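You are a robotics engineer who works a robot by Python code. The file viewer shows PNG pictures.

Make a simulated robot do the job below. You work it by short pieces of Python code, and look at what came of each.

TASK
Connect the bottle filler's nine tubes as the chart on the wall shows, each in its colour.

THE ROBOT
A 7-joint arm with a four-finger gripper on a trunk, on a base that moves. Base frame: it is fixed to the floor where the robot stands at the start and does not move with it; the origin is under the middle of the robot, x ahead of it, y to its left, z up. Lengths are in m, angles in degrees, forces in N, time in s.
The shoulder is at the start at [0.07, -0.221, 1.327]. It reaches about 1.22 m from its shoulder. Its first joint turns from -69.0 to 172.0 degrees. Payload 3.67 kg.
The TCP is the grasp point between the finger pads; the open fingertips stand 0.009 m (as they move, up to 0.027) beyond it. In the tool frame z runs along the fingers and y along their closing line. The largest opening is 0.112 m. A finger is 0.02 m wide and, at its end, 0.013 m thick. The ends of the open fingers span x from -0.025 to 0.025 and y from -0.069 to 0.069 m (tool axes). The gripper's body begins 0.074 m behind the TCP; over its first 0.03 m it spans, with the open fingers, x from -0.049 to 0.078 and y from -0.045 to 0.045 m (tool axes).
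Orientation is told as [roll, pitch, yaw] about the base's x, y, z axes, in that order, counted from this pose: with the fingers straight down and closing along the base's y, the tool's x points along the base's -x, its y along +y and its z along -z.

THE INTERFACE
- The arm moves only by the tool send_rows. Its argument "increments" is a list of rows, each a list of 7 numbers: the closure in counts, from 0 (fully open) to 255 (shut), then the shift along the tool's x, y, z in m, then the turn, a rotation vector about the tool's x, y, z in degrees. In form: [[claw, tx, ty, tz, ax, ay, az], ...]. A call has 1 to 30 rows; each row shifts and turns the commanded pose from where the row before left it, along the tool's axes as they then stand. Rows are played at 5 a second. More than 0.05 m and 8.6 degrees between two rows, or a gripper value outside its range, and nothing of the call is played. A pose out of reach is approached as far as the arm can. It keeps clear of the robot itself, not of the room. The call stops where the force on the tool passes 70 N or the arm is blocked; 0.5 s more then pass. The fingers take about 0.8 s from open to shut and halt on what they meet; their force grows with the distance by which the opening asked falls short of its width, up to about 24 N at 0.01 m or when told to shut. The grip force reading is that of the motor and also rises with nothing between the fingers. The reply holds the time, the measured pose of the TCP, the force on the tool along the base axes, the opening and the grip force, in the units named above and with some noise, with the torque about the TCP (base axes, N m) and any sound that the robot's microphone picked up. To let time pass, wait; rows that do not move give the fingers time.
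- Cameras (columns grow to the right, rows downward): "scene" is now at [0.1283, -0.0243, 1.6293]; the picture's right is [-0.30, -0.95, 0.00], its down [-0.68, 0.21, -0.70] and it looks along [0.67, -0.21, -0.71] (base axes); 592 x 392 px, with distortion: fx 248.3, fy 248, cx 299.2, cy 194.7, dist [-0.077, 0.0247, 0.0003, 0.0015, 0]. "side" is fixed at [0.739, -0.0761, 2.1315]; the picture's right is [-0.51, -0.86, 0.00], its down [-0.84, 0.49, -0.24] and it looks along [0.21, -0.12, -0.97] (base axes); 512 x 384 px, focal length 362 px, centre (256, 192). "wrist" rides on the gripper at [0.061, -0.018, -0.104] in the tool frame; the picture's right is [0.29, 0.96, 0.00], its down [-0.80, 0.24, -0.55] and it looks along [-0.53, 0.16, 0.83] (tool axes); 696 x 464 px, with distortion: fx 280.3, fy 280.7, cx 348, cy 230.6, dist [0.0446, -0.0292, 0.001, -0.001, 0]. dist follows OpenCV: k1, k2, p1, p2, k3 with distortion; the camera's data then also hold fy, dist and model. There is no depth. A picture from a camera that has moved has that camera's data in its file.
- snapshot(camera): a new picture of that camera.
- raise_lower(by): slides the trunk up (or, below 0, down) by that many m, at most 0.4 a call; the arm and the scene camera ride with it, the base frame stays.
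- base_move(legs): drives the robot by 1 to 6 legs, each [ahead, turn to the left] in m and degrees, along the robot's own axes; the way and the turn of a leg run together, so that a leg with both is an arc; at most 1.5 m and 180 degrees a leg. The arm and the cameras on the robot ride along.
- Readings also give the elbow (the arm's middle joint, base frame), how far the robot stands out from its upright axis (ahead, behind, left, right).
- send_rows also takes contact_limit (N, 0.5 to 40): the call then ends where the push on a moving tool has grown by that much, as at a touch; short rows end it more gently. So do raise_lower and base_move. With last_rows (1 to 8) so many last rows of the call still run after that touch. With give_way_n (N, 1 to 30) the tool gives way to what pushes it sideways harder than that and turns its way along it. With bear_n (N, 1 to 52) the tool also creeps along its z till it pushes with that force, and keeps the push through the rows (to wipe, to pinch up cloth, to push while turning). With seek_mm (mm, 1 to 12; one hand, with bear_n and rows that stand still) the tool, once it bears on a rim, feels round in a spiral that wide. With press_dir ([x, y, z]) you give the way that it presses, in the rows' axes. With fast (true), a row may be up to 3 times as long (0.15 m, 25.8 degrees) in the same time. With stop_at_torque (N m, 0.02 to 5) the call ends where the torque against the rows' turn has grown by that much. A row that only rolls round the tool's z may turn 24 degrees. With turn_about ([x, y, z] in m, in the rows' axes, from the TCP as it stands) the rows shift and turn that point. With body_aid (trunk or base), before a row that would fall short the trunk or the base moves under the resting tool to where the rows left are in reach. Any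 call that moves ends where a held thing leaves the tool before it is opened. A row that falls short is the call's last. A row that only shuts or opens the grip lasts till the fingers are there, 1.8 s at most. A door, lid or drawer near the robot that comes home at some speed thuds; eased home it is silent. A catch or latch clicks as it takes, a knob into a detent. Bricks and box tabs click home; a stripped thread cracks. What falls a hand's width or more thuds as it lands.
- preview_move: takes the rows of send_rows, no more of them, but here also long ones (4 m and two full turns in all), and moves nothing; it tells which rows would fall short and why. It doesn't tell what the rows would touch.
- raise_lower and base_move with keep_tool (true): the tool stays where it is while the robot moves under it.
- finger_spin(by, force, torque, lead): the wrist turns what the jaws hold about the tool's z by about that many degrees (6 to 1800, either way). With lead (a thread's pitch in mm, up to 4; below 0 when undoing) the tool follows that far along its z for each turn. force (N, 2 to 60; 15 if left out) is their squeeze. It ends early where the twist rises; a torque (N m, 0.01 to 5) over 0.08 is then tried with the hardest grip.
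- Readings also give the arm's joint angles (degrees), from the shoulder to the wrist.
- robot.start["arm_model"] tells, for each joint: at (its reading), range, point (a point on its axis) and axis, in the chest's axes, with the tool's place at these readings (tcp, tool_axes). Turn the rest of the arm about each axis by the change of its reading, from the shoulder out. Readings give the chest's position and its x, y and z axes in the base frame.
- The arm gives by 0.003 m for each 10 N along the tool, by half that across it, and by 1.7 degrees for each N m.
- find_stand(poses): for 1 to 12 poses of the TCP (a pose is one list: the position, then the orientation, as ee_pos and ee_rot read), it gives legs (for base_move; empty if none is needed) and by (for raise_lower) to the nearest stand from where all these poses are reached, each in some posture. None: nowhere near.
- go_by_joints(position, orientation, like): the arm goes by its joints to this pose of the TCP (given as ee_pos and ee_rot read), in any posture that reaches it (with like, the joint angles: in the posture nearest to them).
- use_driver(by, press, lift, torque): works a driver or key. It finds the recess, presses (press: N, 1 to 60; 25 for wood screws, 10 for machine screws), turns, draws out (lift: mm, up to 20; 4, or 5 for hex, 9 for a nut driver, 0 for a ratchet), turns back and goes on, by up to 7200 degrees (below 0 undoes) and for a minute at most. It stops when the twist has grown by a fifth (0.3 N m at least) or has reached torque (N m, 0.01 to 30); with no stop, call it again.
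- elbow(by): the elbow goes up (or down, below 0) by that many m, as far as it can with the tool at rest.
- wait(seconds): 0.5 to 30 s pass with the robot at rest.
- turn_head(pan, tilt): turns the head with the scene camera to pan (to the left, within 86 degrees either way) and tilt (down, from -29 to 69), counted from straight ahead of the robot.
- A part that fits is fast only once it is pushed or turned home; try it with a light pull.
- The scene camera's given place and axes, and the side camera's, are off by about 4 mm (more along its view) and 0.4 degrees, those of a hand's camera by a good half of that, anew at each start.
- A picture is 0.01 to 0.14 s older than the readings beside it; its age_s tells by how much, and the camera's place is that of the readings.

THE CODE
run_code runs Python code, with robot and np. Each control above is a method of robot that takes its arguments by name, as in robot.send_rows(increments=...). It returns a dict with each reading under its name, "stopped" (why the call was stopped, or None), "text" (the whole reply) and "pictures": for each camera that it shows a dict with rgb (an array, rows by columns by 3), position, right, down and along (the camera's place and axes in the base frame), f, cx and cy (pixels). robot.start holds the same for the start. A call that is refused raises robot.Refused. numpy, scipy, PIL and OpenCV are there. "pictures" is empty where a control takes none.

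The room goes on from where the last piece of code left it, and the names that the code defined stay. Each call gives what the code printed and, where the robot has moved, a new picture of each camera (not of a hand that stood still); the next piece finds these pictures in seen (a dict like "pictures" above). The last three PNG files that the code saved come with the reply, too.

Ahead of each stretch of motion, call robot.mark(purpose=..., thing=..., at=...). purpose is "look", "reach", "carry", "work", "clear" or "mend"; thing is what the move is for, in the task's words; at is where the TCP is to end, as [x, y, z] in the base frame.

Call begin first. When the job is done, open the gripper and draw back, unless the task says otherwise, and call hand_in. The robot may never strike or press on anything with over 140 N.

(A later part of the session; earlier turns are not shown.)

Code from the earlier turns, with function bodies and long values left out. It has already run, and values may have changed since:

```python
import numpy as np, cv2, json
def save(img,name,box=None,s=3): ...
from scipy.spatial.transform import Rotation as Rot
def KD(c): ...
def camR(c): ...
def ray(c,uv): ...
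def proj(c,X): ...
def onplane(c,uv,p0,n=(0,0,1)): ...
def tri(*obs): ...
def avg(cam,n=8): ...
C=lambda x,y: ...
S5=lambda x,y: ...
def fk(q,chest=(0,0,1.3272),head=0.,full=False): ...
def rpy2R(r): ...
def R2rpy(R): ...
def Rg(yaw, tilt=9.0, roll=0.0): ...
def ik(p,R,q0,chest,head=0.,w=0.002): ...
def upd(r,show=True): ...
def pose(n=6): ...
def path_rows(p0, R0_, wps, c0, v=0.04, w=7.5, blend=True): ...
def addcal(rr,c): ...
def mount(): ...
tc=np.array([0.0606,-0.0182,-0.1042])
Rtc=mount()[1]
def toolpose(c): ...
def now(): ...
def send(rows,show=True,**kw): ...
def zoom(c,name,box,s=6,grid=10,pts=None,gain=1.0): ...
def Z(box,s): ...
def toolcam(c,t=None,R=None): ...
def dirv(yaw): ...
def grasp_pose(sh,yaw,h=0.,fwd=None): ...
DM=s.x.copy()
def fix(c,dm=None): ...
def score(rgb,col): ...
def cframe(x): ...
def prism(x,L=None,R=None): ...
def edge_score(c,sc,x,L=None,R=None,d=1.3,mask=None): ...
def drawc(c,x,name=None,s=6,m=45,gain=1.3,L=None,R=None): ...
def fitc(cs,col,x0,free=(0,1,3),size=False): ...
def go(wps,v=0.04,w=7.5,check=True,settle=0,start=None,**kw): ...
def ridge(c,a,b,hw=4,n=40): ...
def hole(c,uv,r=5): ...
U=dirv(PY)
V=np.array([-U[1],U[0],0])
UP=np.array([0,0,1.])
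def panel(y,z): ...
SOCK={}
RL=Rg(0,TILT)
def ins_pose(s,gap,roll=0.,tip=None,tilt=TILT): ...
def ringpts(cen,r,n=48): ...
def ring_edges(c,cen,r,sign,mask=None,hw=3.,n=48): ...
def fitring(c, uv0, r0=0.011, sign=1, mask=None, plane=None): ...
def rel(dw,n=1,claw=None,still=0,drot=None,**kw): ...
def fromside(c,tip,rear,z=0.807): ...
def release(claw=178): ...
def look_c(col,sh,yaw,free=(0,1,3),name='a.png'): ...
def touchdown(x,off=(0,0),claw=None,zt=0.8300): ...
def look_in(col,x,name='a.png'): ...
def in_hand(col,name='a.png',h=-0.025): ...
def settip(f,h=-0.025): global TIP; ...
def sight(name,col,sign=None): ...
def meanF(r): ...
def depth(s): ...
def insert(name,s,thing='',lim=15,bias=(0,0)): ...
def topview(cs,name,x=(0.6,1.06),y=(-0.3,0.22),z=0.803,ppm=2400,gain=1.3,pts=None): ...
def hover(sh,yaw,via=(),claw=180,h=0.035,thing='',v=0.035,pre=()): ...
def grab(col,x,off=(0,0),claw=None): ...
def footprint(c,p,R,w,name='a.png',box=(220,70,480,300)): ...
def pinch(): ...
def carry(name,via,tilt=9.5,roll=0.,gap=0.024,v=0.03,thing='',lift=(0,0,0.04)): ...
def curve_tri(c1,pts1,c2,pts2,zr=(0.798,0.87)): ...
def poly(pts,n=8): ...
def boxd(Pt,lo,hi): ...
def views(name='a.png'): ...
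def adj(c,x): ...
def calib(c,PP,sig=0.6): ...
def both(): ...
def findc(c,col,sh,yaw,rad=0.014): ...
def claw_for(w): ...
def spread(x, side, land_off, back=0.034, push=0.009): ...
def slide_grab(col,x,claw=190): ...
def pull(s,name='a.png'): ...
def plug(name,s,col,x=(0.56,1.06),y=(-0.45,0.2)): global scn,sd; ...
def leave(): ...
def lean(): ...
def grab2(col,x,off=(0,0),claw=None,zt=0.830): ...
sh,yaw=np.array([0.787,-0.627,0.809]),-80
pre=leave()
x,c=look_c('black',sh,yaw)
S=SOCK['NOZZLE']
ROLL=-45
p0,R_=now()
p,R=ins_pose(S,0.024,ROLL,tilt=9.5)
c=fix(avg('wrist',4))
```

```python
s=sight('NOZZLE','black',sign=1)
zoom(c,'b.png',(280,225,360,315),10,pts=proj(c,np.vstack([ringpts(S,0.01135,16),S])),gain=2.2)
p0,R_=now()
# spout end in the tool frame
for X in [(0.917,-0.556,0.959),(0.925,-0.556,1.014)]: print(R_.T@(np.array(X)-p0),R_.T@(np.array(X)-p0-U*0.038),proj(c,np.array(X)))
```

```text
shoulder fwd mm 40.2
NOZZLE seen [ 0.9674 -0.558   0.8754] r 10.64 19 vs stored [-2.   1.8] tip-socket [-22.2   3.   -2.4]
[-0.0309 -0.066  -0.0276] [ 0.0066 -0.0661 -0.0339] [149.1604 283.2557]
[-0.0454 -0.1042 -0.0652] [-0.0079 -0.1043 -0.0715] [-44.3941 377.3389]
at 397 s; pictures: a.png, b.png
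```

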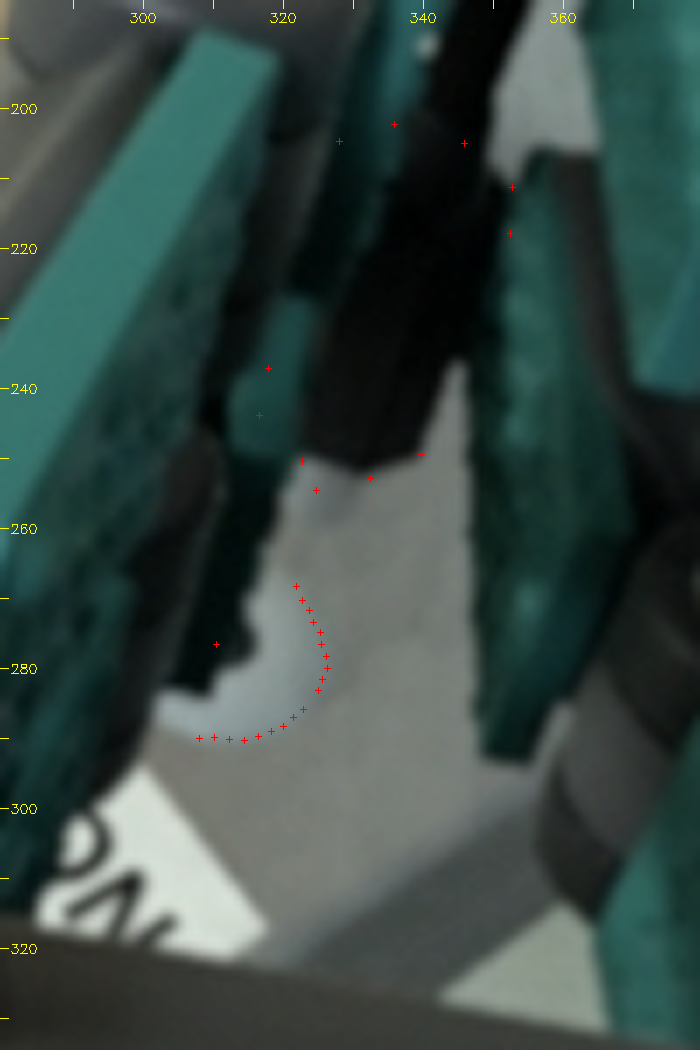

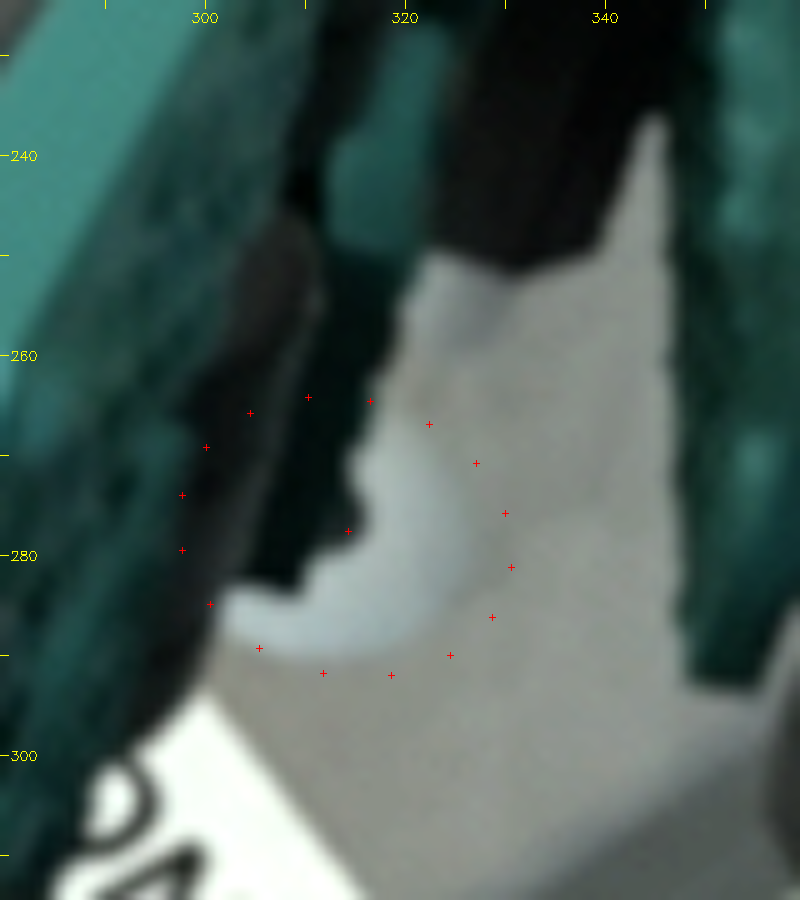

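```python
o,d=ray(c,(310.7,276.1));s2=o+d*((S-o)@U)/(d@U);print(s2,s,((s2-s)@np.c_[V,UP]*1000).round(1))
s=(s+s2)/2
ok=plug('NOZZLE',s,'black',x=(0.54,1.10),y=(-0.80,-0.20));print(ok)
```

```text
[ 0.9674 -0.5583  0.875 ] [ 0.9674 -0.558   0.8754] [-0.3 -0.4]
pos [ 0.9291 -0.5365  0.8919] rot [-45.7, -6.3, -0.4] F [-2.6, -2.2, -1.7] T [0.0, 0.09, -0.15] w 0.0144 23.6 q [110.1, 39.0, 22.8, 97.5, 67.4, 71.2, -111.9] stop stopped in row 12: the force on the tool changed by as much as was asked; the commanded pose now lies on the row's line, as far along as the tool got
  >> ["joints allow a turn about the tool's z of: [300.0, -60.0]", "stopped in row 12: the force on the tool changed by as much as was asked; the commanded pose now lies on the row's line, as far along as the tool got"]
depth [12.  -0.9 -1.3]
NO SNAP
False
at 401 s; pictures: scene, wrist, side, a.png
```

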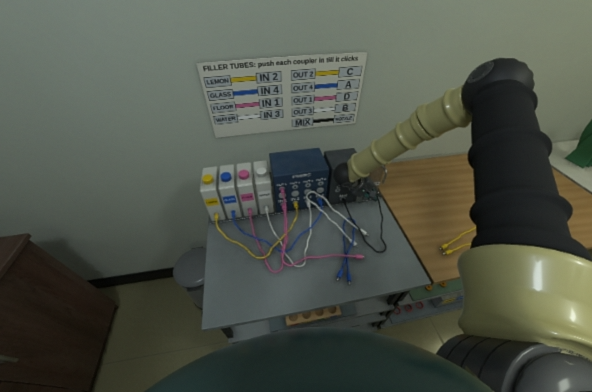

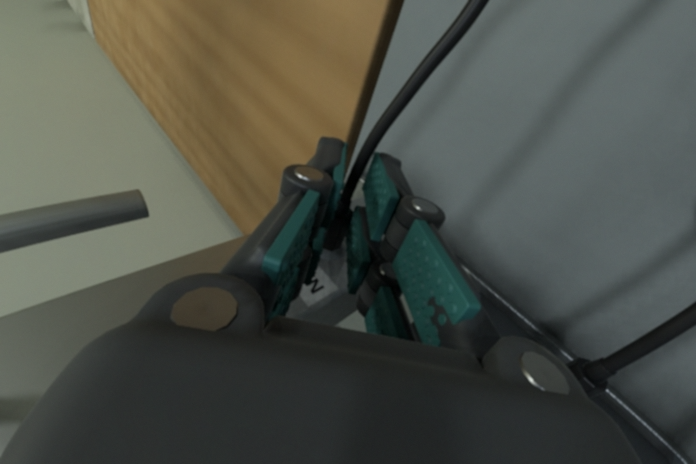

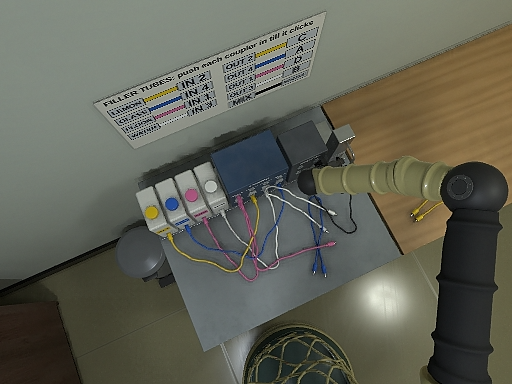

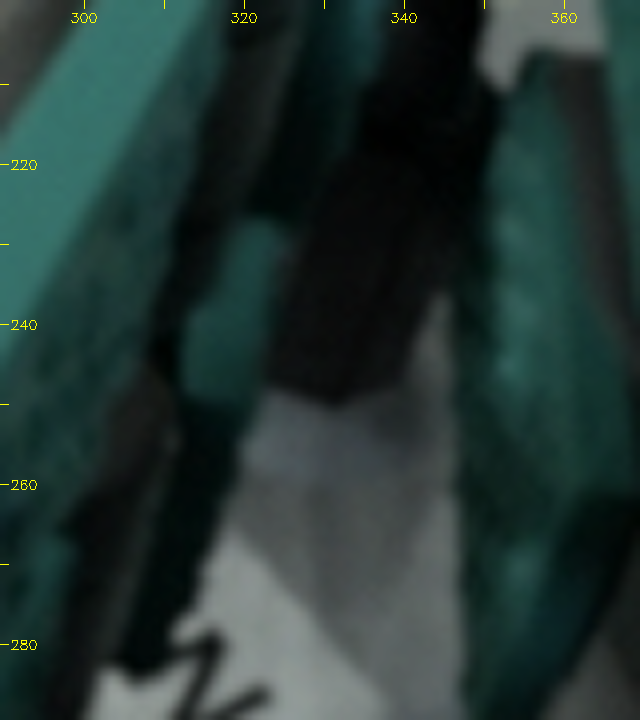

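```python
def push_on(s,n=4,lim=19):
    p0,R_=now();t2=R_.T@U
    r=send([[255]+[float(a) for a in t2*0.002]+[0,0,0]]*n,contact_limit=lim)
    print('depth',depth(s));return r
r=push_on(s)
if 'snap' in r['text']:
    F=pull(s)
else:
    zoom(avg('wrist',3),'a.png',(290,200,370,290),8,gain=1.8)
```

```text
pos [ 0.9313 -0.5363  0.8932] rot [-45.7, -5.8, -0.8] F [-14.7, -1.9, -0.1] T [-0.06, 0.2, -0.37] w 0.0144 23.5 q [109.7, 38.5, 23.1, 96.6, 68.4, 71.3, -112.5] stop None
  >> ["joints allow a turn about the tool's z of: [300.0, -60.0]", 'heard: snap']
depth [15.3 -1.7 -0.3]
pull [ 3.731  -3.5346 -3.85  ] depth [15.7 -1.6  0.8] []
at 403 s; pictures: scene, wrist, side, a.png
```

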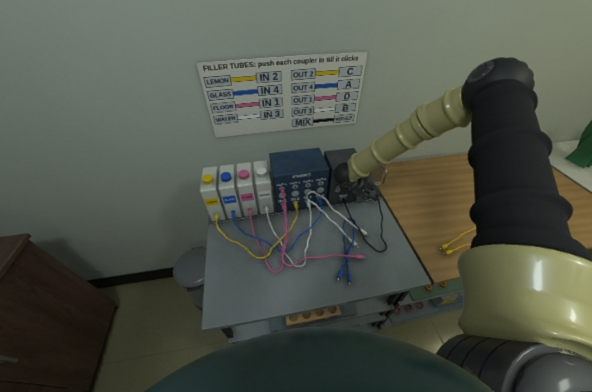

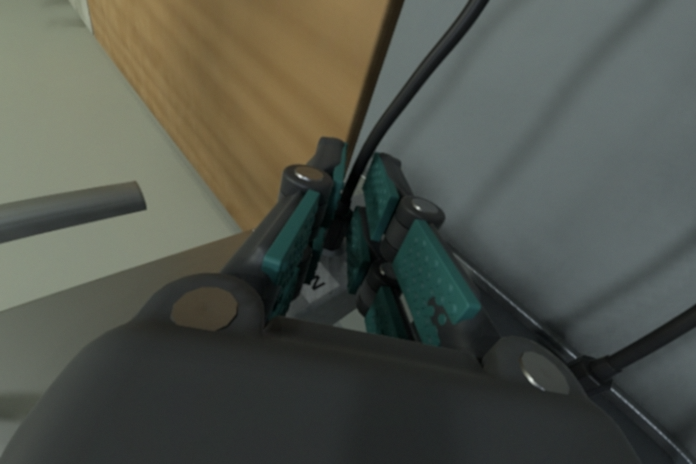

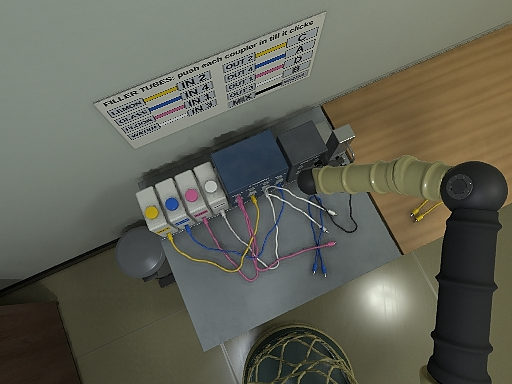

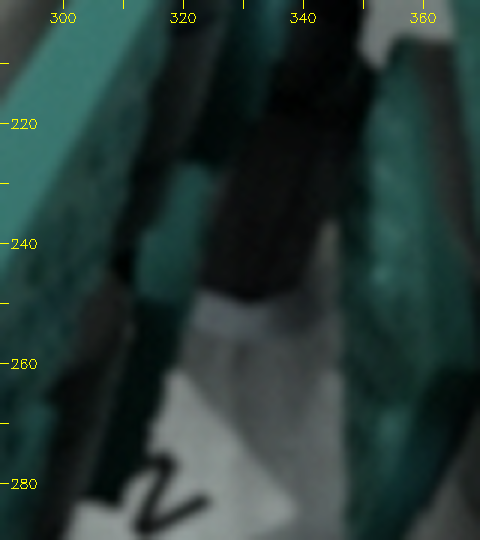

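```python
sd,scn=both();topview([sd,scn],'b.png',x=(0.58,0.94),y=(-0.56,-0.20),ppm=2100)
sh,yaw=findc(sd,'pink',(0.715,-0.39),-100,0.012);print(sh,yaw)
```

```text
[ 0.711 -0.39   0.809] -108
at 403 s; pictures: b.png
```

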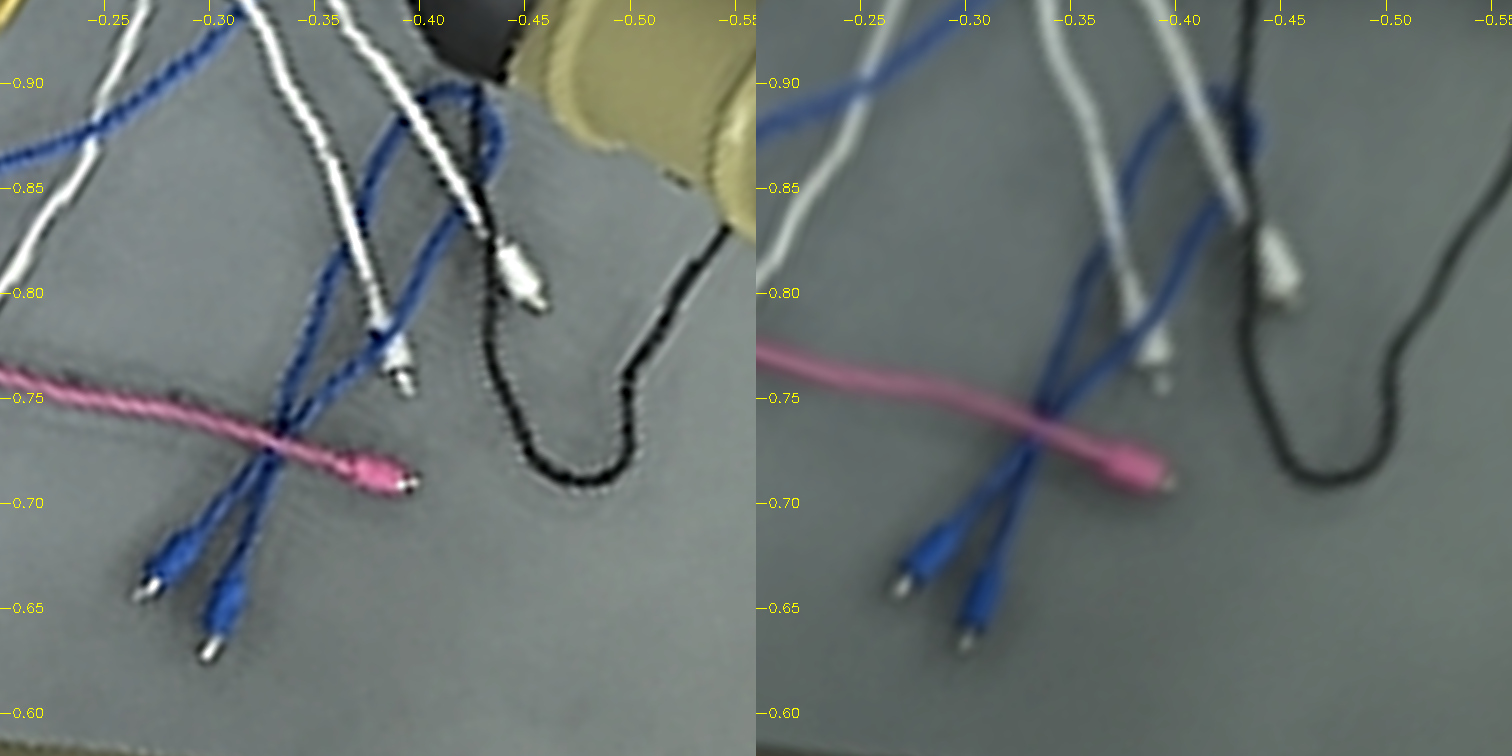

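```python
p0,R_=release(188)
ax=-R_[:,2]
sh,yaw=np.array([0.711,-0.392,0.809]),-106
r=hover(sh+dirv(yaw)*0.012,yaw,pre=[(p0-U*0.012+ax*0.025,R_,188),(p0-U*0.075+ax*0.05,R_,188)],via=[([0.76,-0.41,0.93],-70)],claw=192,thing='pink',v=0.03)
x,c=look_c('pink',sh,yaw)
f3=fitc([c],'pink',x,(0,1,2,3,4));print(f3[0],f3[3])
```

```text
pos [ 0.7166 -0.3646  0.8662] rot [0.2, -8.1, -106.2] F [-0.3, -0.2, -0.2] T [0.01, 0.0, 0.0] w 0.0272 0.1 q [107.7, 60.7, 35.5, 125.1, 71.5, 61.6, -7.3] stop None
  >> ['mean force: [0.25, 0.02, -0.4]', "joints allow a turn about the tool's z of: [180.0, -170.0]"]
  at [ 0.7178 -0.3661  0.8656] err mm [-0.7 -0.1  0.4] deg [-0.22 -0.11 -0.19]
fit [   0.7113   -0.3909    0.8062 -107.5562    0.        0.    ] 0.505 free [   0.7111   -0.3932    0.8026 -107.8036    0.       -7.4427] 0.513
[   0.7114   -0.3905    0.8052 -106.7186   -8.9167    0.    ] 0.514705601517943
at 409 s; pictures: scene, wrist, side, a.png
```

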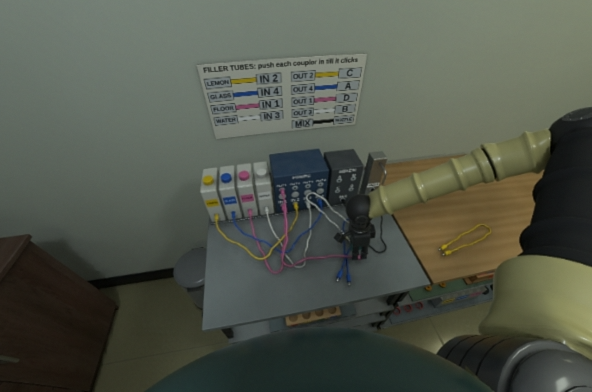

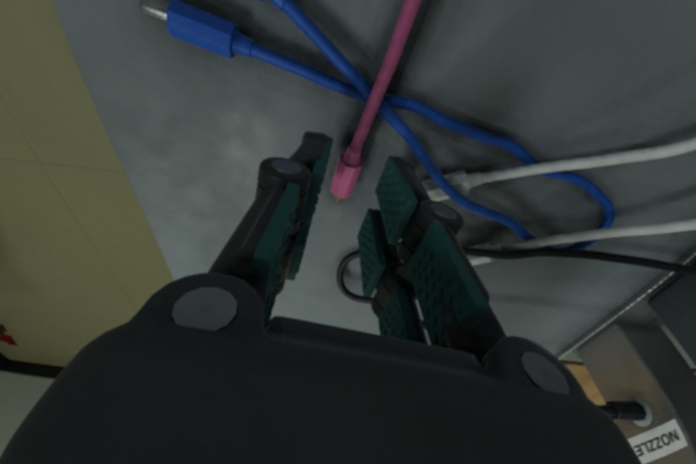

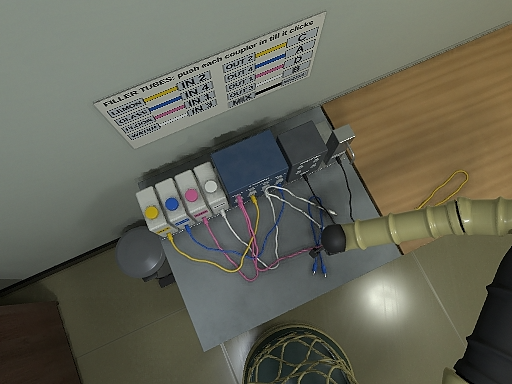

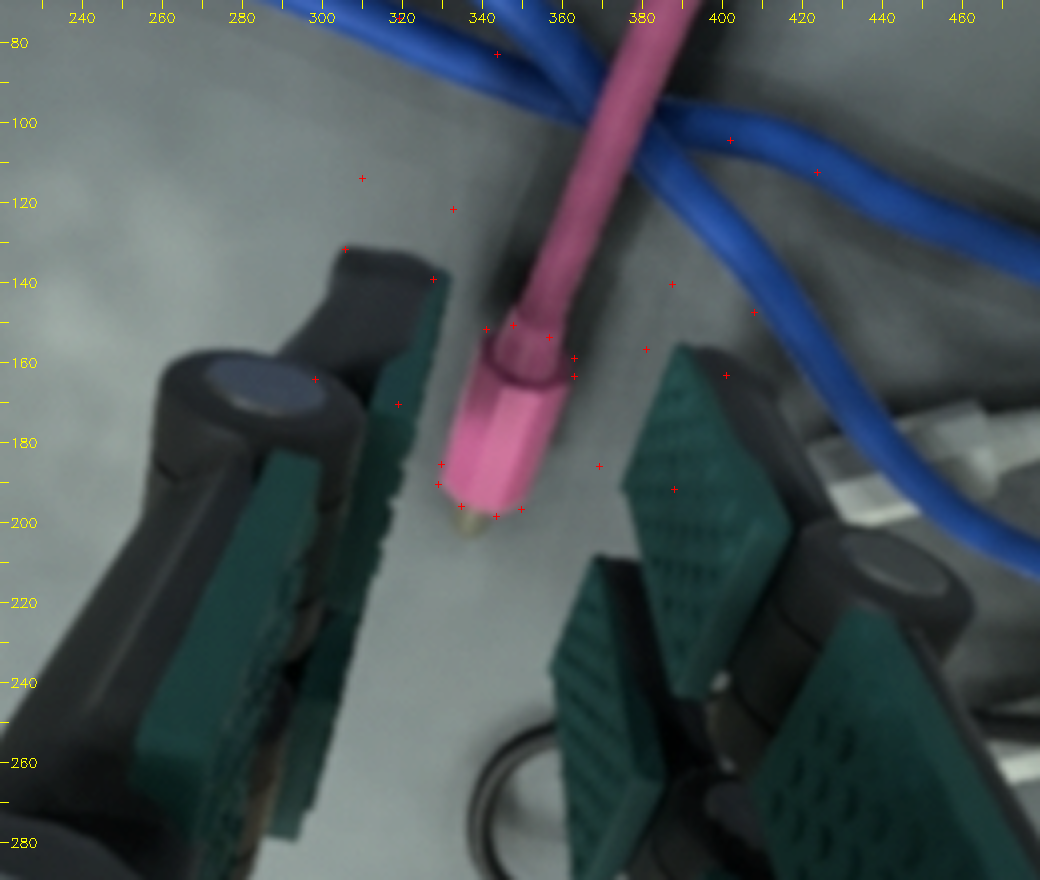

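```python
touchdown(x,(0.026,0),claw=195)
p0,R_=now();assert p0[2]<0.8328
p,R=grasp_pose(x,x[3]);p[2]=p0[2]+0.0004
r=go([(p,R,195)],v=0.008,settle=2)
c=fix(avg('wrist',5));p0,R_=now()
x0=np.array(x,float);x0[2]=p0[2]-0.0245;x0[4]=-6
for fr in [(0,1,3,4),(0,1,2,3,4),(0,1,3,4,5)]:
    f3=fitc([c],'pink',x0,fr);d=dirv(f3[0][3]);print(f3[0],round(f3[3],3),((f3[0][:3]-p0)@np.c_[d,np.cross(UP,d),UP]*1000).round(1))
zoom(c,'a.png',(280,130,420,290),6,pts=cv2.convexHull(proj(c,prism(f3[0])).astype(np.float32))[:,0],gain=1.6)
```

```text
at [ 0.7149 -0.3761  0.8363] err mm [-0.3  2.4 -0.7] deg [-0.1  -0.03  0.41]
pos [ 0.715  -0.3761  0.8305] rot [0.0, -8.0, -107.2] F [-0.6, 0.5, 1.1] T [0.05, -0.05, -0.02] w 0.0272 0.1 q [103.6, 60.7, 35.5, 122.5, 68.9, 59.0, -6.6] stop stopped in row 7: the force on the tool changed by as much as was asked; the commanded pose now lies on the row's line, as far along as the tool got
  >> ["joints allow a turn about the tool's z of: [180.0, -360.0]", "stopped in row 7: the force on the tool changed by as much as was asked; the commanded pose now lies on the row's line, as far along as the tool got"]
  at [ 0.7151 -0.3772  0.8298] err mm [-0.1  1.3  4.8] deg [-0.02 -0.09  0.33]
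pos [ 0.7231 -0.3525  0.8318] rot [0.0, -7.9, -107.7] F [0.2, -0.4, 0.3] T [0.0, 0.02, 0.0] w 0.0272 0.1 q [102.5, 57.5, 36.8, 122.2, 69.8, 58.9, -3.6] stop None
  >> ['mean force: [-0.31, -0.27, -0.03]', "joints allow a turn about the tool's z of: [180.0, -360.0]"]
  at [ 0.7235 -0.3536  0.831 ] err mm [0.4 0.1 0.8] deg [-0.01  0.05 -0.15]
[   0.7123   -0.375     0.8064 -109.2491   -8.4752    0.    ] 0.458 [ 23.9  -3.5 -24.5]
[   0.713    -0.3708    0.8109 -107.9221  -14.7157    0.    ] 0.474 [ 19.5  -4.7 -20. ]
[   0.7122   -0.375     0.8064 -109.36     -8.7527   39.7057] 0.463 [ 23.9  -3.6 -24.5]
at 414 s; pictures: scene, wrist, side, a.png
```

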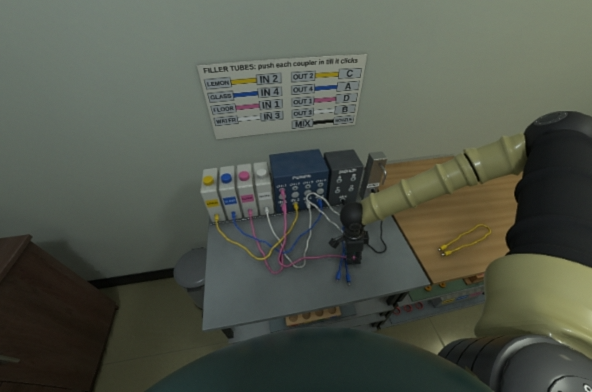

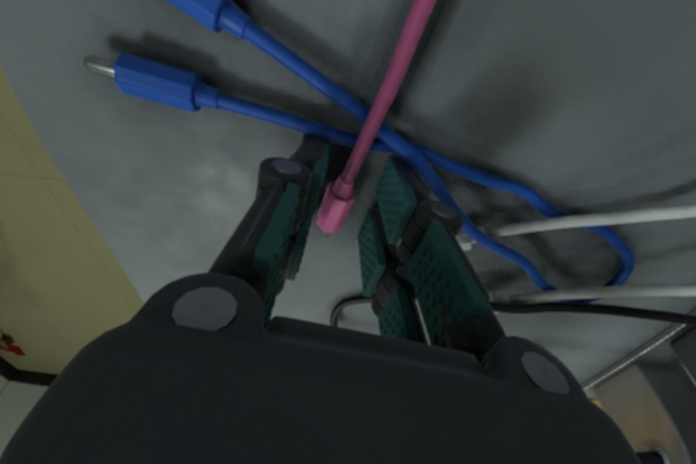

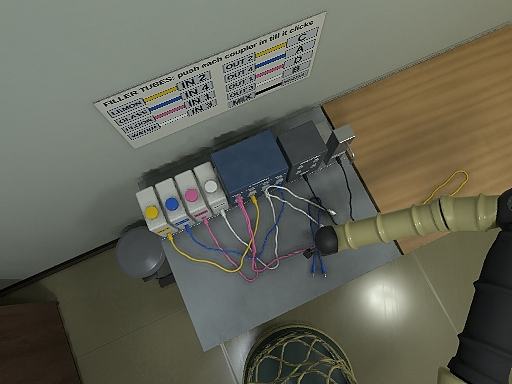

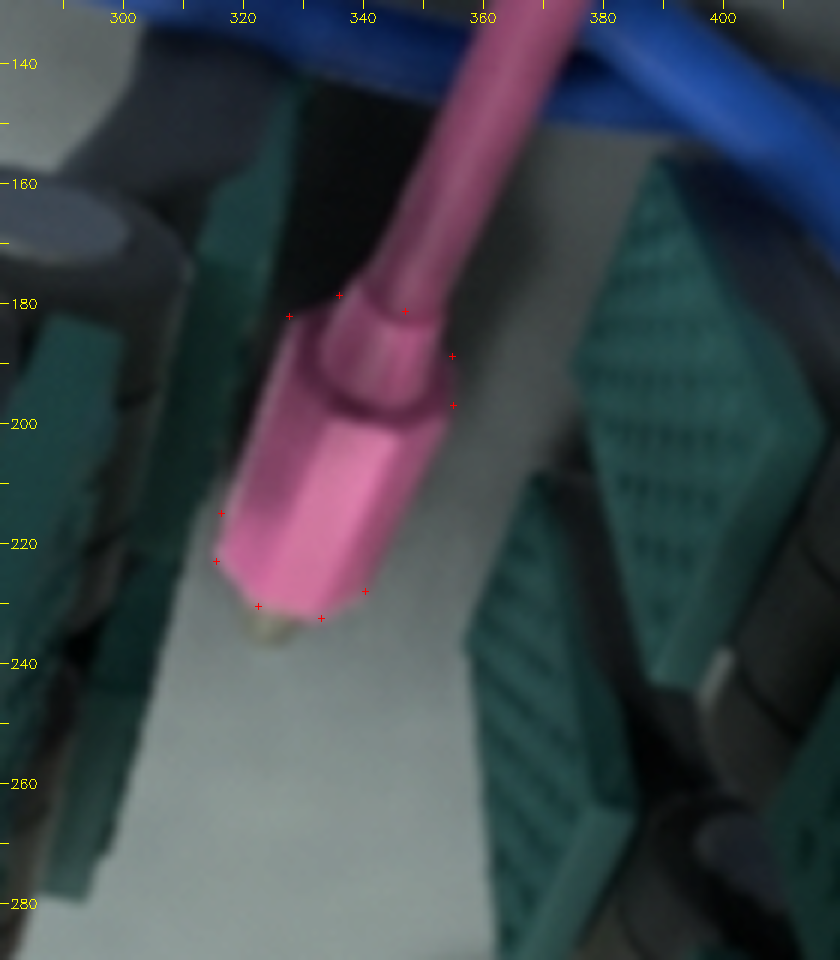

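```python
robot.mark(purpose='mend',thing='pink tube coupler, tilted on the blue tube',at=[0.684,-0.413,0.831])
p0,R_=now();t=R_.T@(np.cross(UP,dirv(-108))*-0.003)
r=send([[255]+[float(a) for a in t]+[0,0,0],[255,0,0,0,0,0,0]],show=False);print(r['width'])
p0,R_=now();Rn=Rg(-116,8)
r=go([(p0+UP*0.022,R_,255),(np.array([0.686,-0.411,0.85]),Rn,255),(np.array([0.684,-0.413,0.8335]),Rn,255)],v=0.015,show=False)
r=send([[188,0,0,0,0,0,0]],show=False)
p0,R_=now();q=p0-dirv(-116)*0.012;q[2]=0.8335
r=go([(q,R_,188)],v=0.012,settle=2)
c=fix(avg('wrist',5));p0,R_=now()
x0=np.r_[p0[:2]+dirv(-116)[:2]*0.036,0.8062,-116,0,0]
for fr in [(0,1,3),(0,1,3,4),(0,1,2,3,4)]:
    f3=fitc([c],'pink',x0,fr);x0=f3[0] if fr==(0,1,3) else x0;d=dirv(f3[0][3]);print(f3[0],round(f3[3],3),((f3[0][:3]-p0)@np.c_[d,np.cross(UP,d),UP]*1000).round(1))
zoom(c,'a.png',(280,130,420,290),6,pts=cv2.convexHull(proj(c,prism(x0)).astype(np.float32))[:,0],gain=1.6)
```

```text
0.0141
  at [ 0.682  -0.4114  0.8341] err mm [-2.   1.6  0.6] deg [ 0.09 -0.    0.25]
pos [ 0.6898 -0.4006  0.8339] rot [-0.1, -7.8, -115.7] F [0.0, 0.2, -0.3] T [0.0, -0.02, 0.01] w 0.029 0.1 q [104.9, 65.7, 34.2, 124.2, 68.4, 60.0, -1.5] stop None
  >> ['mean force: [0.33, 0.35, 0.34]', "joints allow a turn about the tool's z of: [180.0, -360.0]"]
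  at [ 0.6891 -0.402   0.8351] err mm [0.6 0.7 1.6] deg [-0.03 -0.07 -0.02]
[   0.6769   -0.4244    0.8062 -116.7031    0.        0.    ] 0.029 [ 25.5  -0.9 -28.9]
[   0.6883   -0.4207    0.8062 -115.9821   -6.9588    0.    ] 0.536 [ 17.1   7.5 -28.9]
[   0.6836   -0.4384    0.779  -111.9912  -53.6174    0.    ] 0.388 [ 35.8   8.5 -56.1]
at 419 s; pictures: scene, wrist, side, a.png
```

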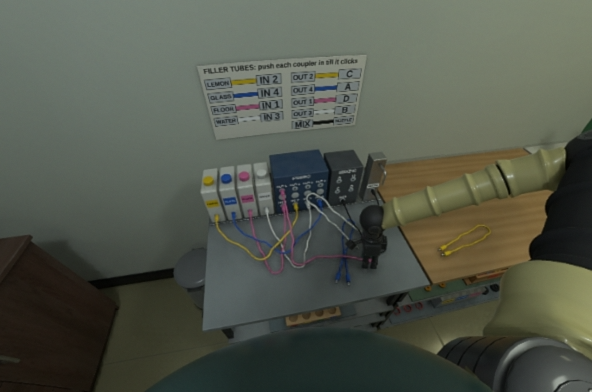

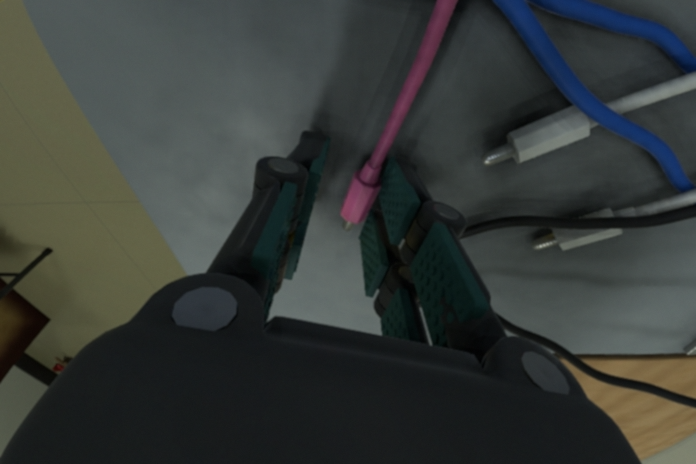

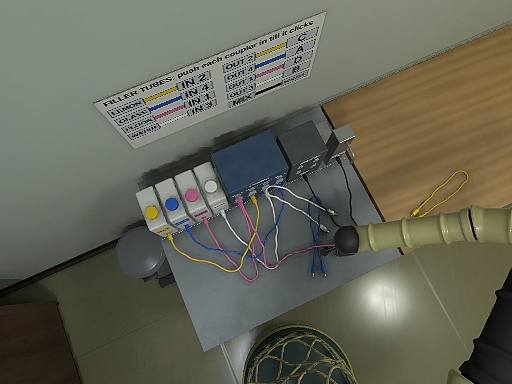

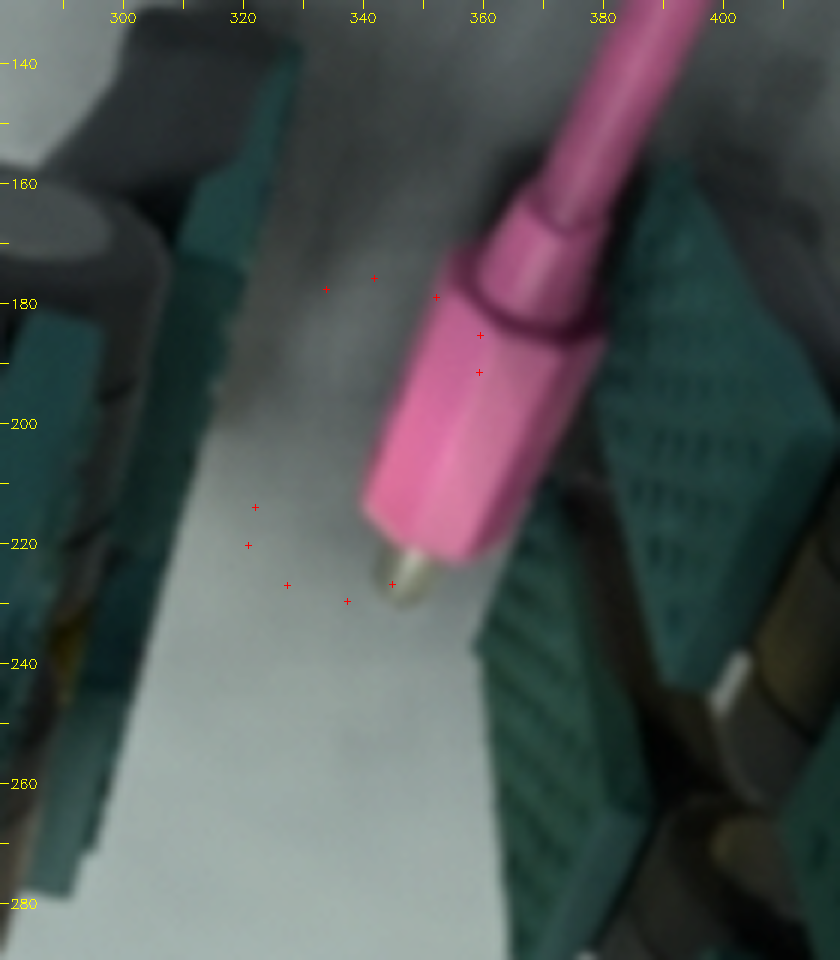

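```python
p0,R_=now();l=np.cross(UP,dirv(-116))
sh,yaw=np.array([0.693,-0.417,0.809]),-114
p,R=grasp_pose(sh,yaw,0.022)
r=go([(p0+l*0.008+UP*0.008,R_,180),(p0+l*0.010+UP*0.02,R_,180),(p,R,180)],v=0.012,settle=2)
x,c=look_c('pink',sh,yaw)
for fr in [(0,1,3,4),(0,1,2,3,4)]:
    f3=fitc([c],'pink',x,fr);print(f3[0],f3[3])
```

```text
pos [ 0.7097 -0.3811  0.8503] rot [-0.3, -7.9, -113.9] F [0.9, -1.3, 0.4] T [-0.02, 0.01, -0.02] w 0.0333 0.1 q [105.9, 62.8, 35.9, 124.0, 71.5, 61.3, -2.2] stop None
  >> ['mean force: [-0.24, -0.16, 0.31]', "joints allow a turn about the tool's z of: [180.0, -360.0]"]
  at [ 0.7091 -0.3814  0.851 ] err mm [ 0.2 -0.  -1.2] deg [-0.01  0.18  0.05]
fit [   0.6889   -0.4212    0.8062 -116.2656    0.        0.    ] 0.507 free [   0.6882   -0.4233    0.8036 -116.3656    0.       -6.4832] 0.513
[   0.6893   -0.4203    0.8062 -115.1196   -6.7556    0.    ] 0.5124203608881391
[   0.6889   -0.4216    0.8049 -115.7488   -4.4166    0.    ] 0.5118173854277962
at 421 s; pictures: scene, wrist, side, a.png
```

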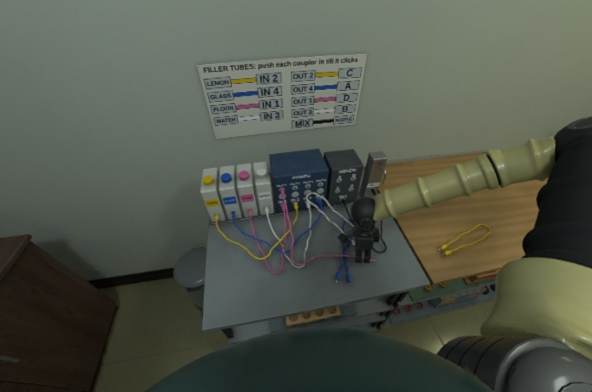

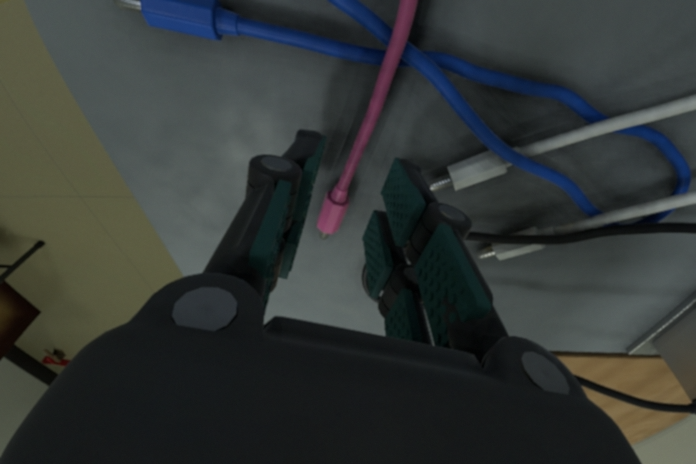

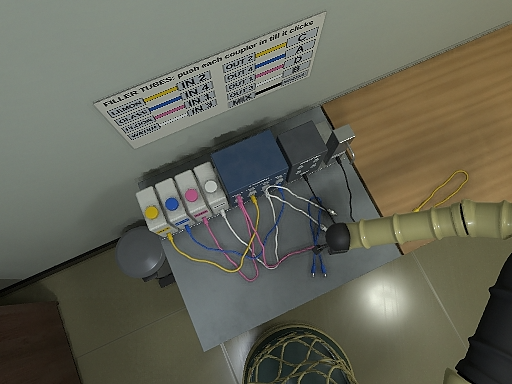

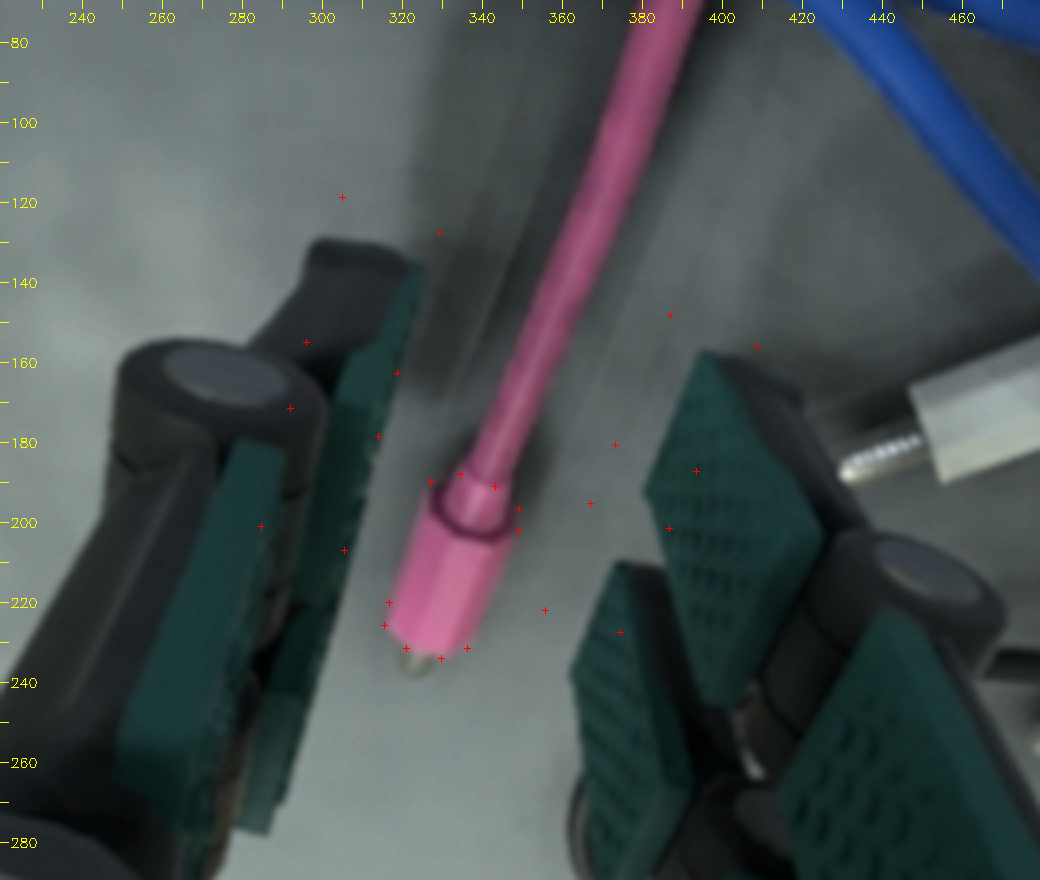

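```python
x[0],x[1],x[3]=0.6891,-0.4208,-115.7
f,w,c=grab('pink',x,(0.001,0),claw=186)
```

```text
at [ 0.7063 -0.3872  0.8366] err mm [ 0.7 -0.7 -0.4] deg [-0.04 -0.21 -0.27]
pos [ 0.7066 -0.385   0.8311] rot [0.1, -7.8, -115.8] F [-0.9, -0.1, 0.4] T [0.02, 0.05, 0.02] w 0.0312 0.3 q [103.9, 62.5, 35.4, 122.8, 69.8, 59.4, 0.1] stop stopped in row 6: the force on the tool changed by as much as was asked; the commanded pose now lies on the row's line, as far along as the tool got
  >> ["joints allow a turn about the tool's z of: [170.0, -360.0]", "stopped in row 6: the force on the tool changed by as much as was asked; the commanded pose now lies on the row's line, as far along as the tool got"]
  at [ 0.7068 -0.385   0.8302] err mm [1.2 1.6 5.2] deg [ 0.02 -0.23 -0.35]
width 0.0143 23.9 z 0.8301596922782769 0.831
shoulder fwd mm 37.8
at 425 s; pictures: scene, wrist, side, g.png
```

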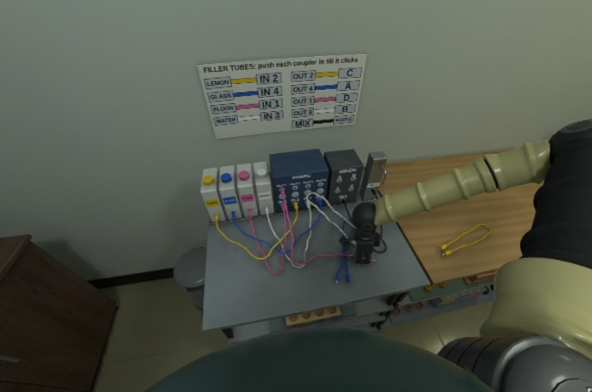

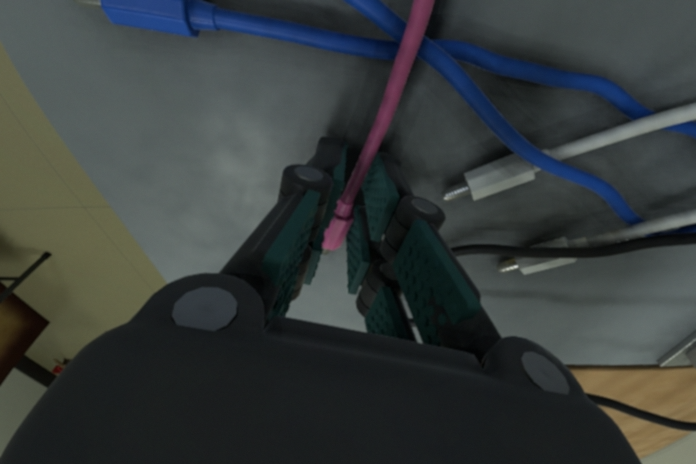

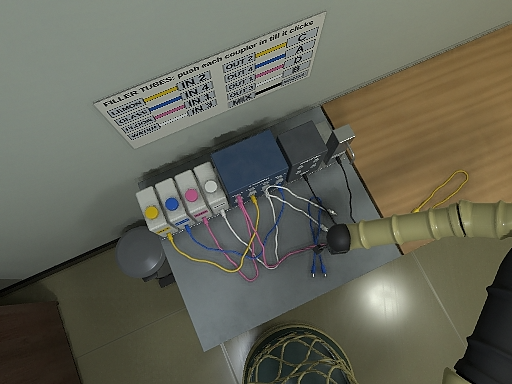

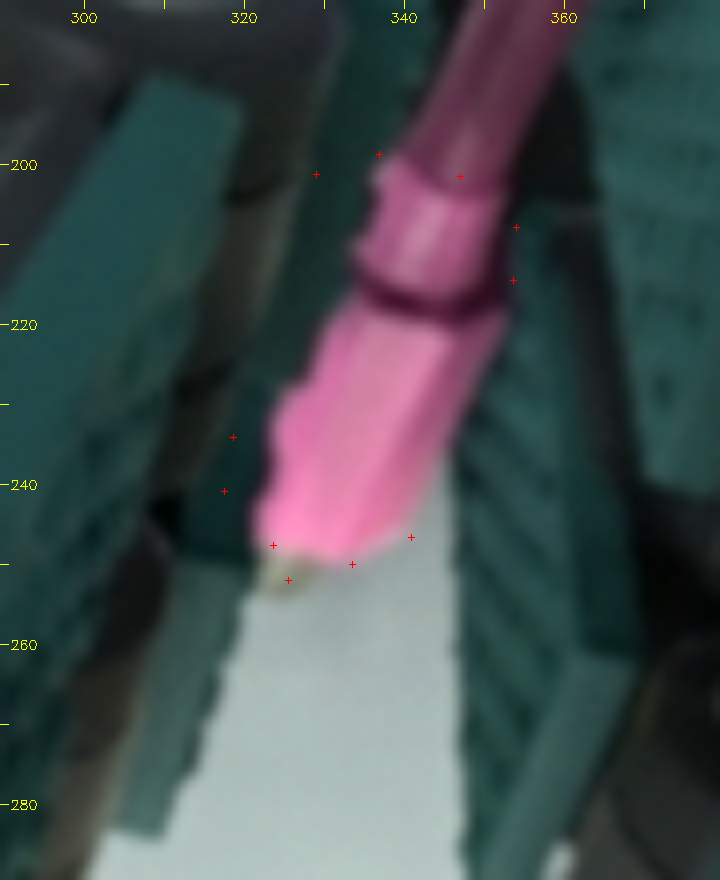

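```python
Lc=toolcam(c,RL@(tc+DM[:3]),RL@Rtc@Rot.from_rotvec(DM[3:6]).as_matrix())
def feats(f,pit,h=-0.025):
    a=np.radians(pit);e=np.array([np.cos(a),0,np.sin(a)]);n=np.array([-np.sin(a),0,np.cos(a)]);o=np.array([f,0,h])
    return proj(Lc,[o-e*0.025+n*0.007,o+n*0.007,o+e*0.013+n*0.002])[:,1].round(1)
for pit in (0,-3,-6,-9): print(pit,feats(0.0386,pit),feats(0.0378,pit))
```

```text
0 [217.2 249.8 258.2] [216.  248.8 257.3]
-3 [219.4 250.2 257.5] [218.2 249.3 256.6]
-6 [221.6 250.6 256.7] [220.5 249.6 255.8]
-9 [224.  250.9 255.9] [222.8 250.  255. ]
at 425 s; pictures: none, as the robot has not moved
```

```python
settip(0.0378,-0.0265)
r=carry('D',via=[([0.75,-0.42,0.96],-75),([0.835,-0.445,0.96],None)],thing='pink',tilt=14.5)
s=sight('D','pink')
```

```text
pos [ 0.9024 -0.4497  0.9117] rot [0.1, -14.2, -6.8] F [0.3, -0.2, 0.2] T [-0.01, 0.0, 0.02] w 0.0143 24.0 q [114.9, 60.0, 32.6, 107.6, 77.0, 44.1, -122.6] stop None
  >> ['mean force: [0.28, 0.23, -0.1]', "joints allow a turn about the tool's z of: [300.0, -50.0]"]
  at [ 0.9025 -0.4486  0.9113] err mm [ 0.4 -0.  -1.3] deg [ 0.17  0.22 -0.21]
shoulder fwd mm 37.6
D seen [ 0.9788 -0.4594  0.8925] r 11.15 24 vs stored [-1.7  0.5] tip-socket [-23.7   1.6  -2. ]
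at 430 s; pictures: scene, wrist, side, a.png
```

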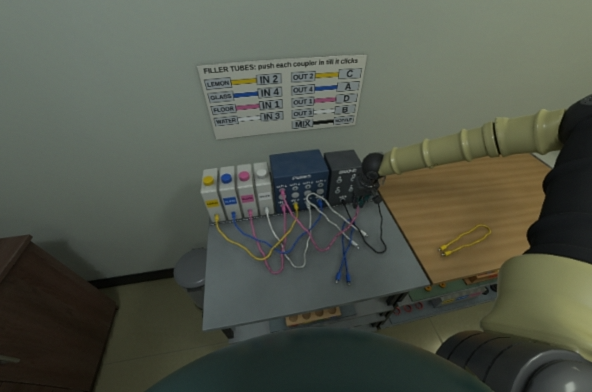

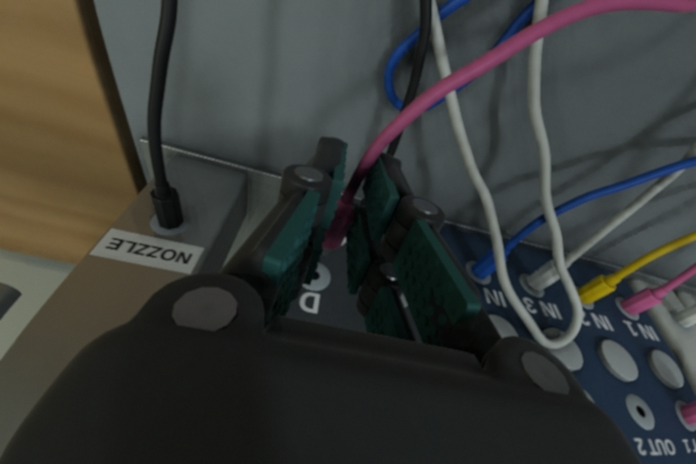

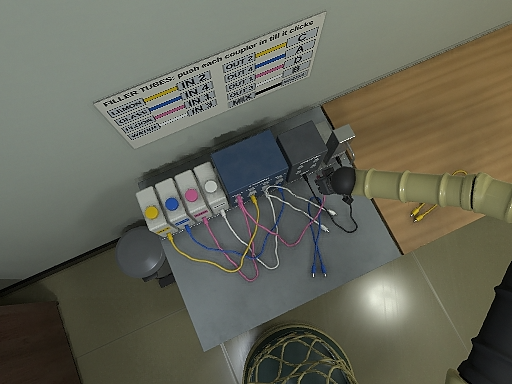

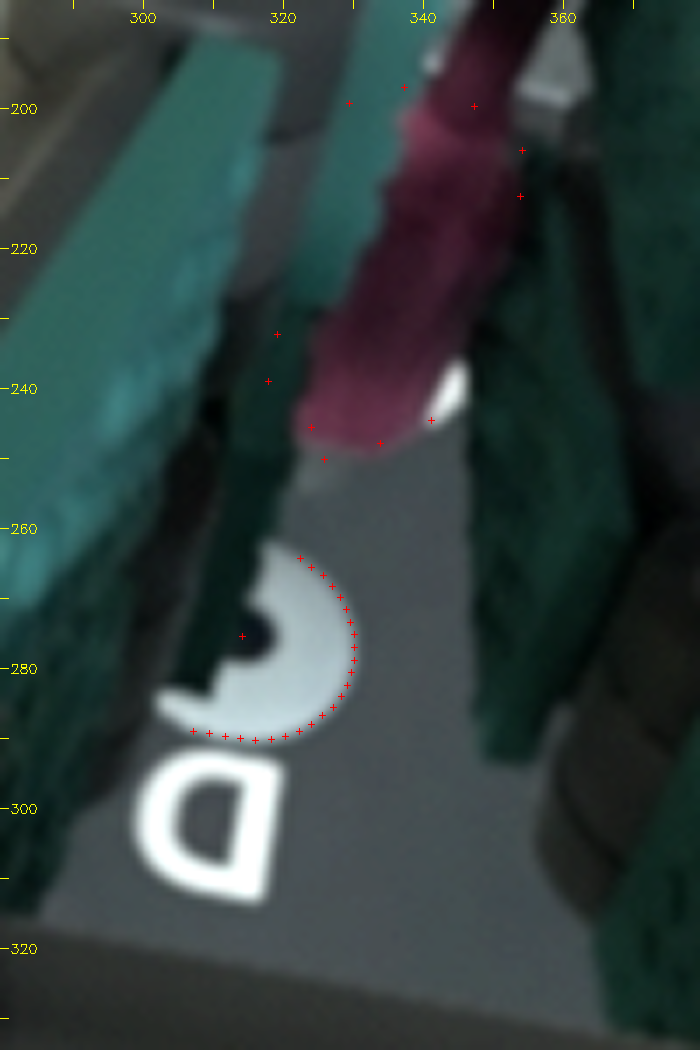

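```python
def plug(name,s,col,x=(0.54,1.10),y=(-0.80,-0.15)):
    global sd,scn
    r=insert(name,s,col,lim=18)
    if 'snap' not in r['text']:
        zoom(avg('wrist',3),'a.png',(290,200,370,290),8,gain=1.8);print('NO SNAP');return False
    F=pull(s);SOCK[name]=(SOCK[name]+s)/2
    sd,scn=both();topview([sd,scn],'b.png',x=x,y=y,ppm=1200)
    return F>2.5
ok=plug('D',s,'pink');print(ok)
```

```text
pos [ 0.9405 -0.4543  0.9127] rot [0.0, -13.5, -6.9] F [-13.4, 0.3, -0.2] T [0.01, 0.21, -0.05] w 0.0138 23.9 q [113.5, 56.8, 34.2, 102.0, 83.4, 43.8, -127.6] stop None
  >> ["joints allow a turn about the tool's z of: [300.0, -40.0]", 'heard: snap']
depth [14.3  0.3 -0.6]
pull [ 4.998  -1.1733 -2.04  ] depth [14.6 -0.6 -0.3] []
True
at 435 s; pictures: scene, wrist, side, a.png, b.png
```

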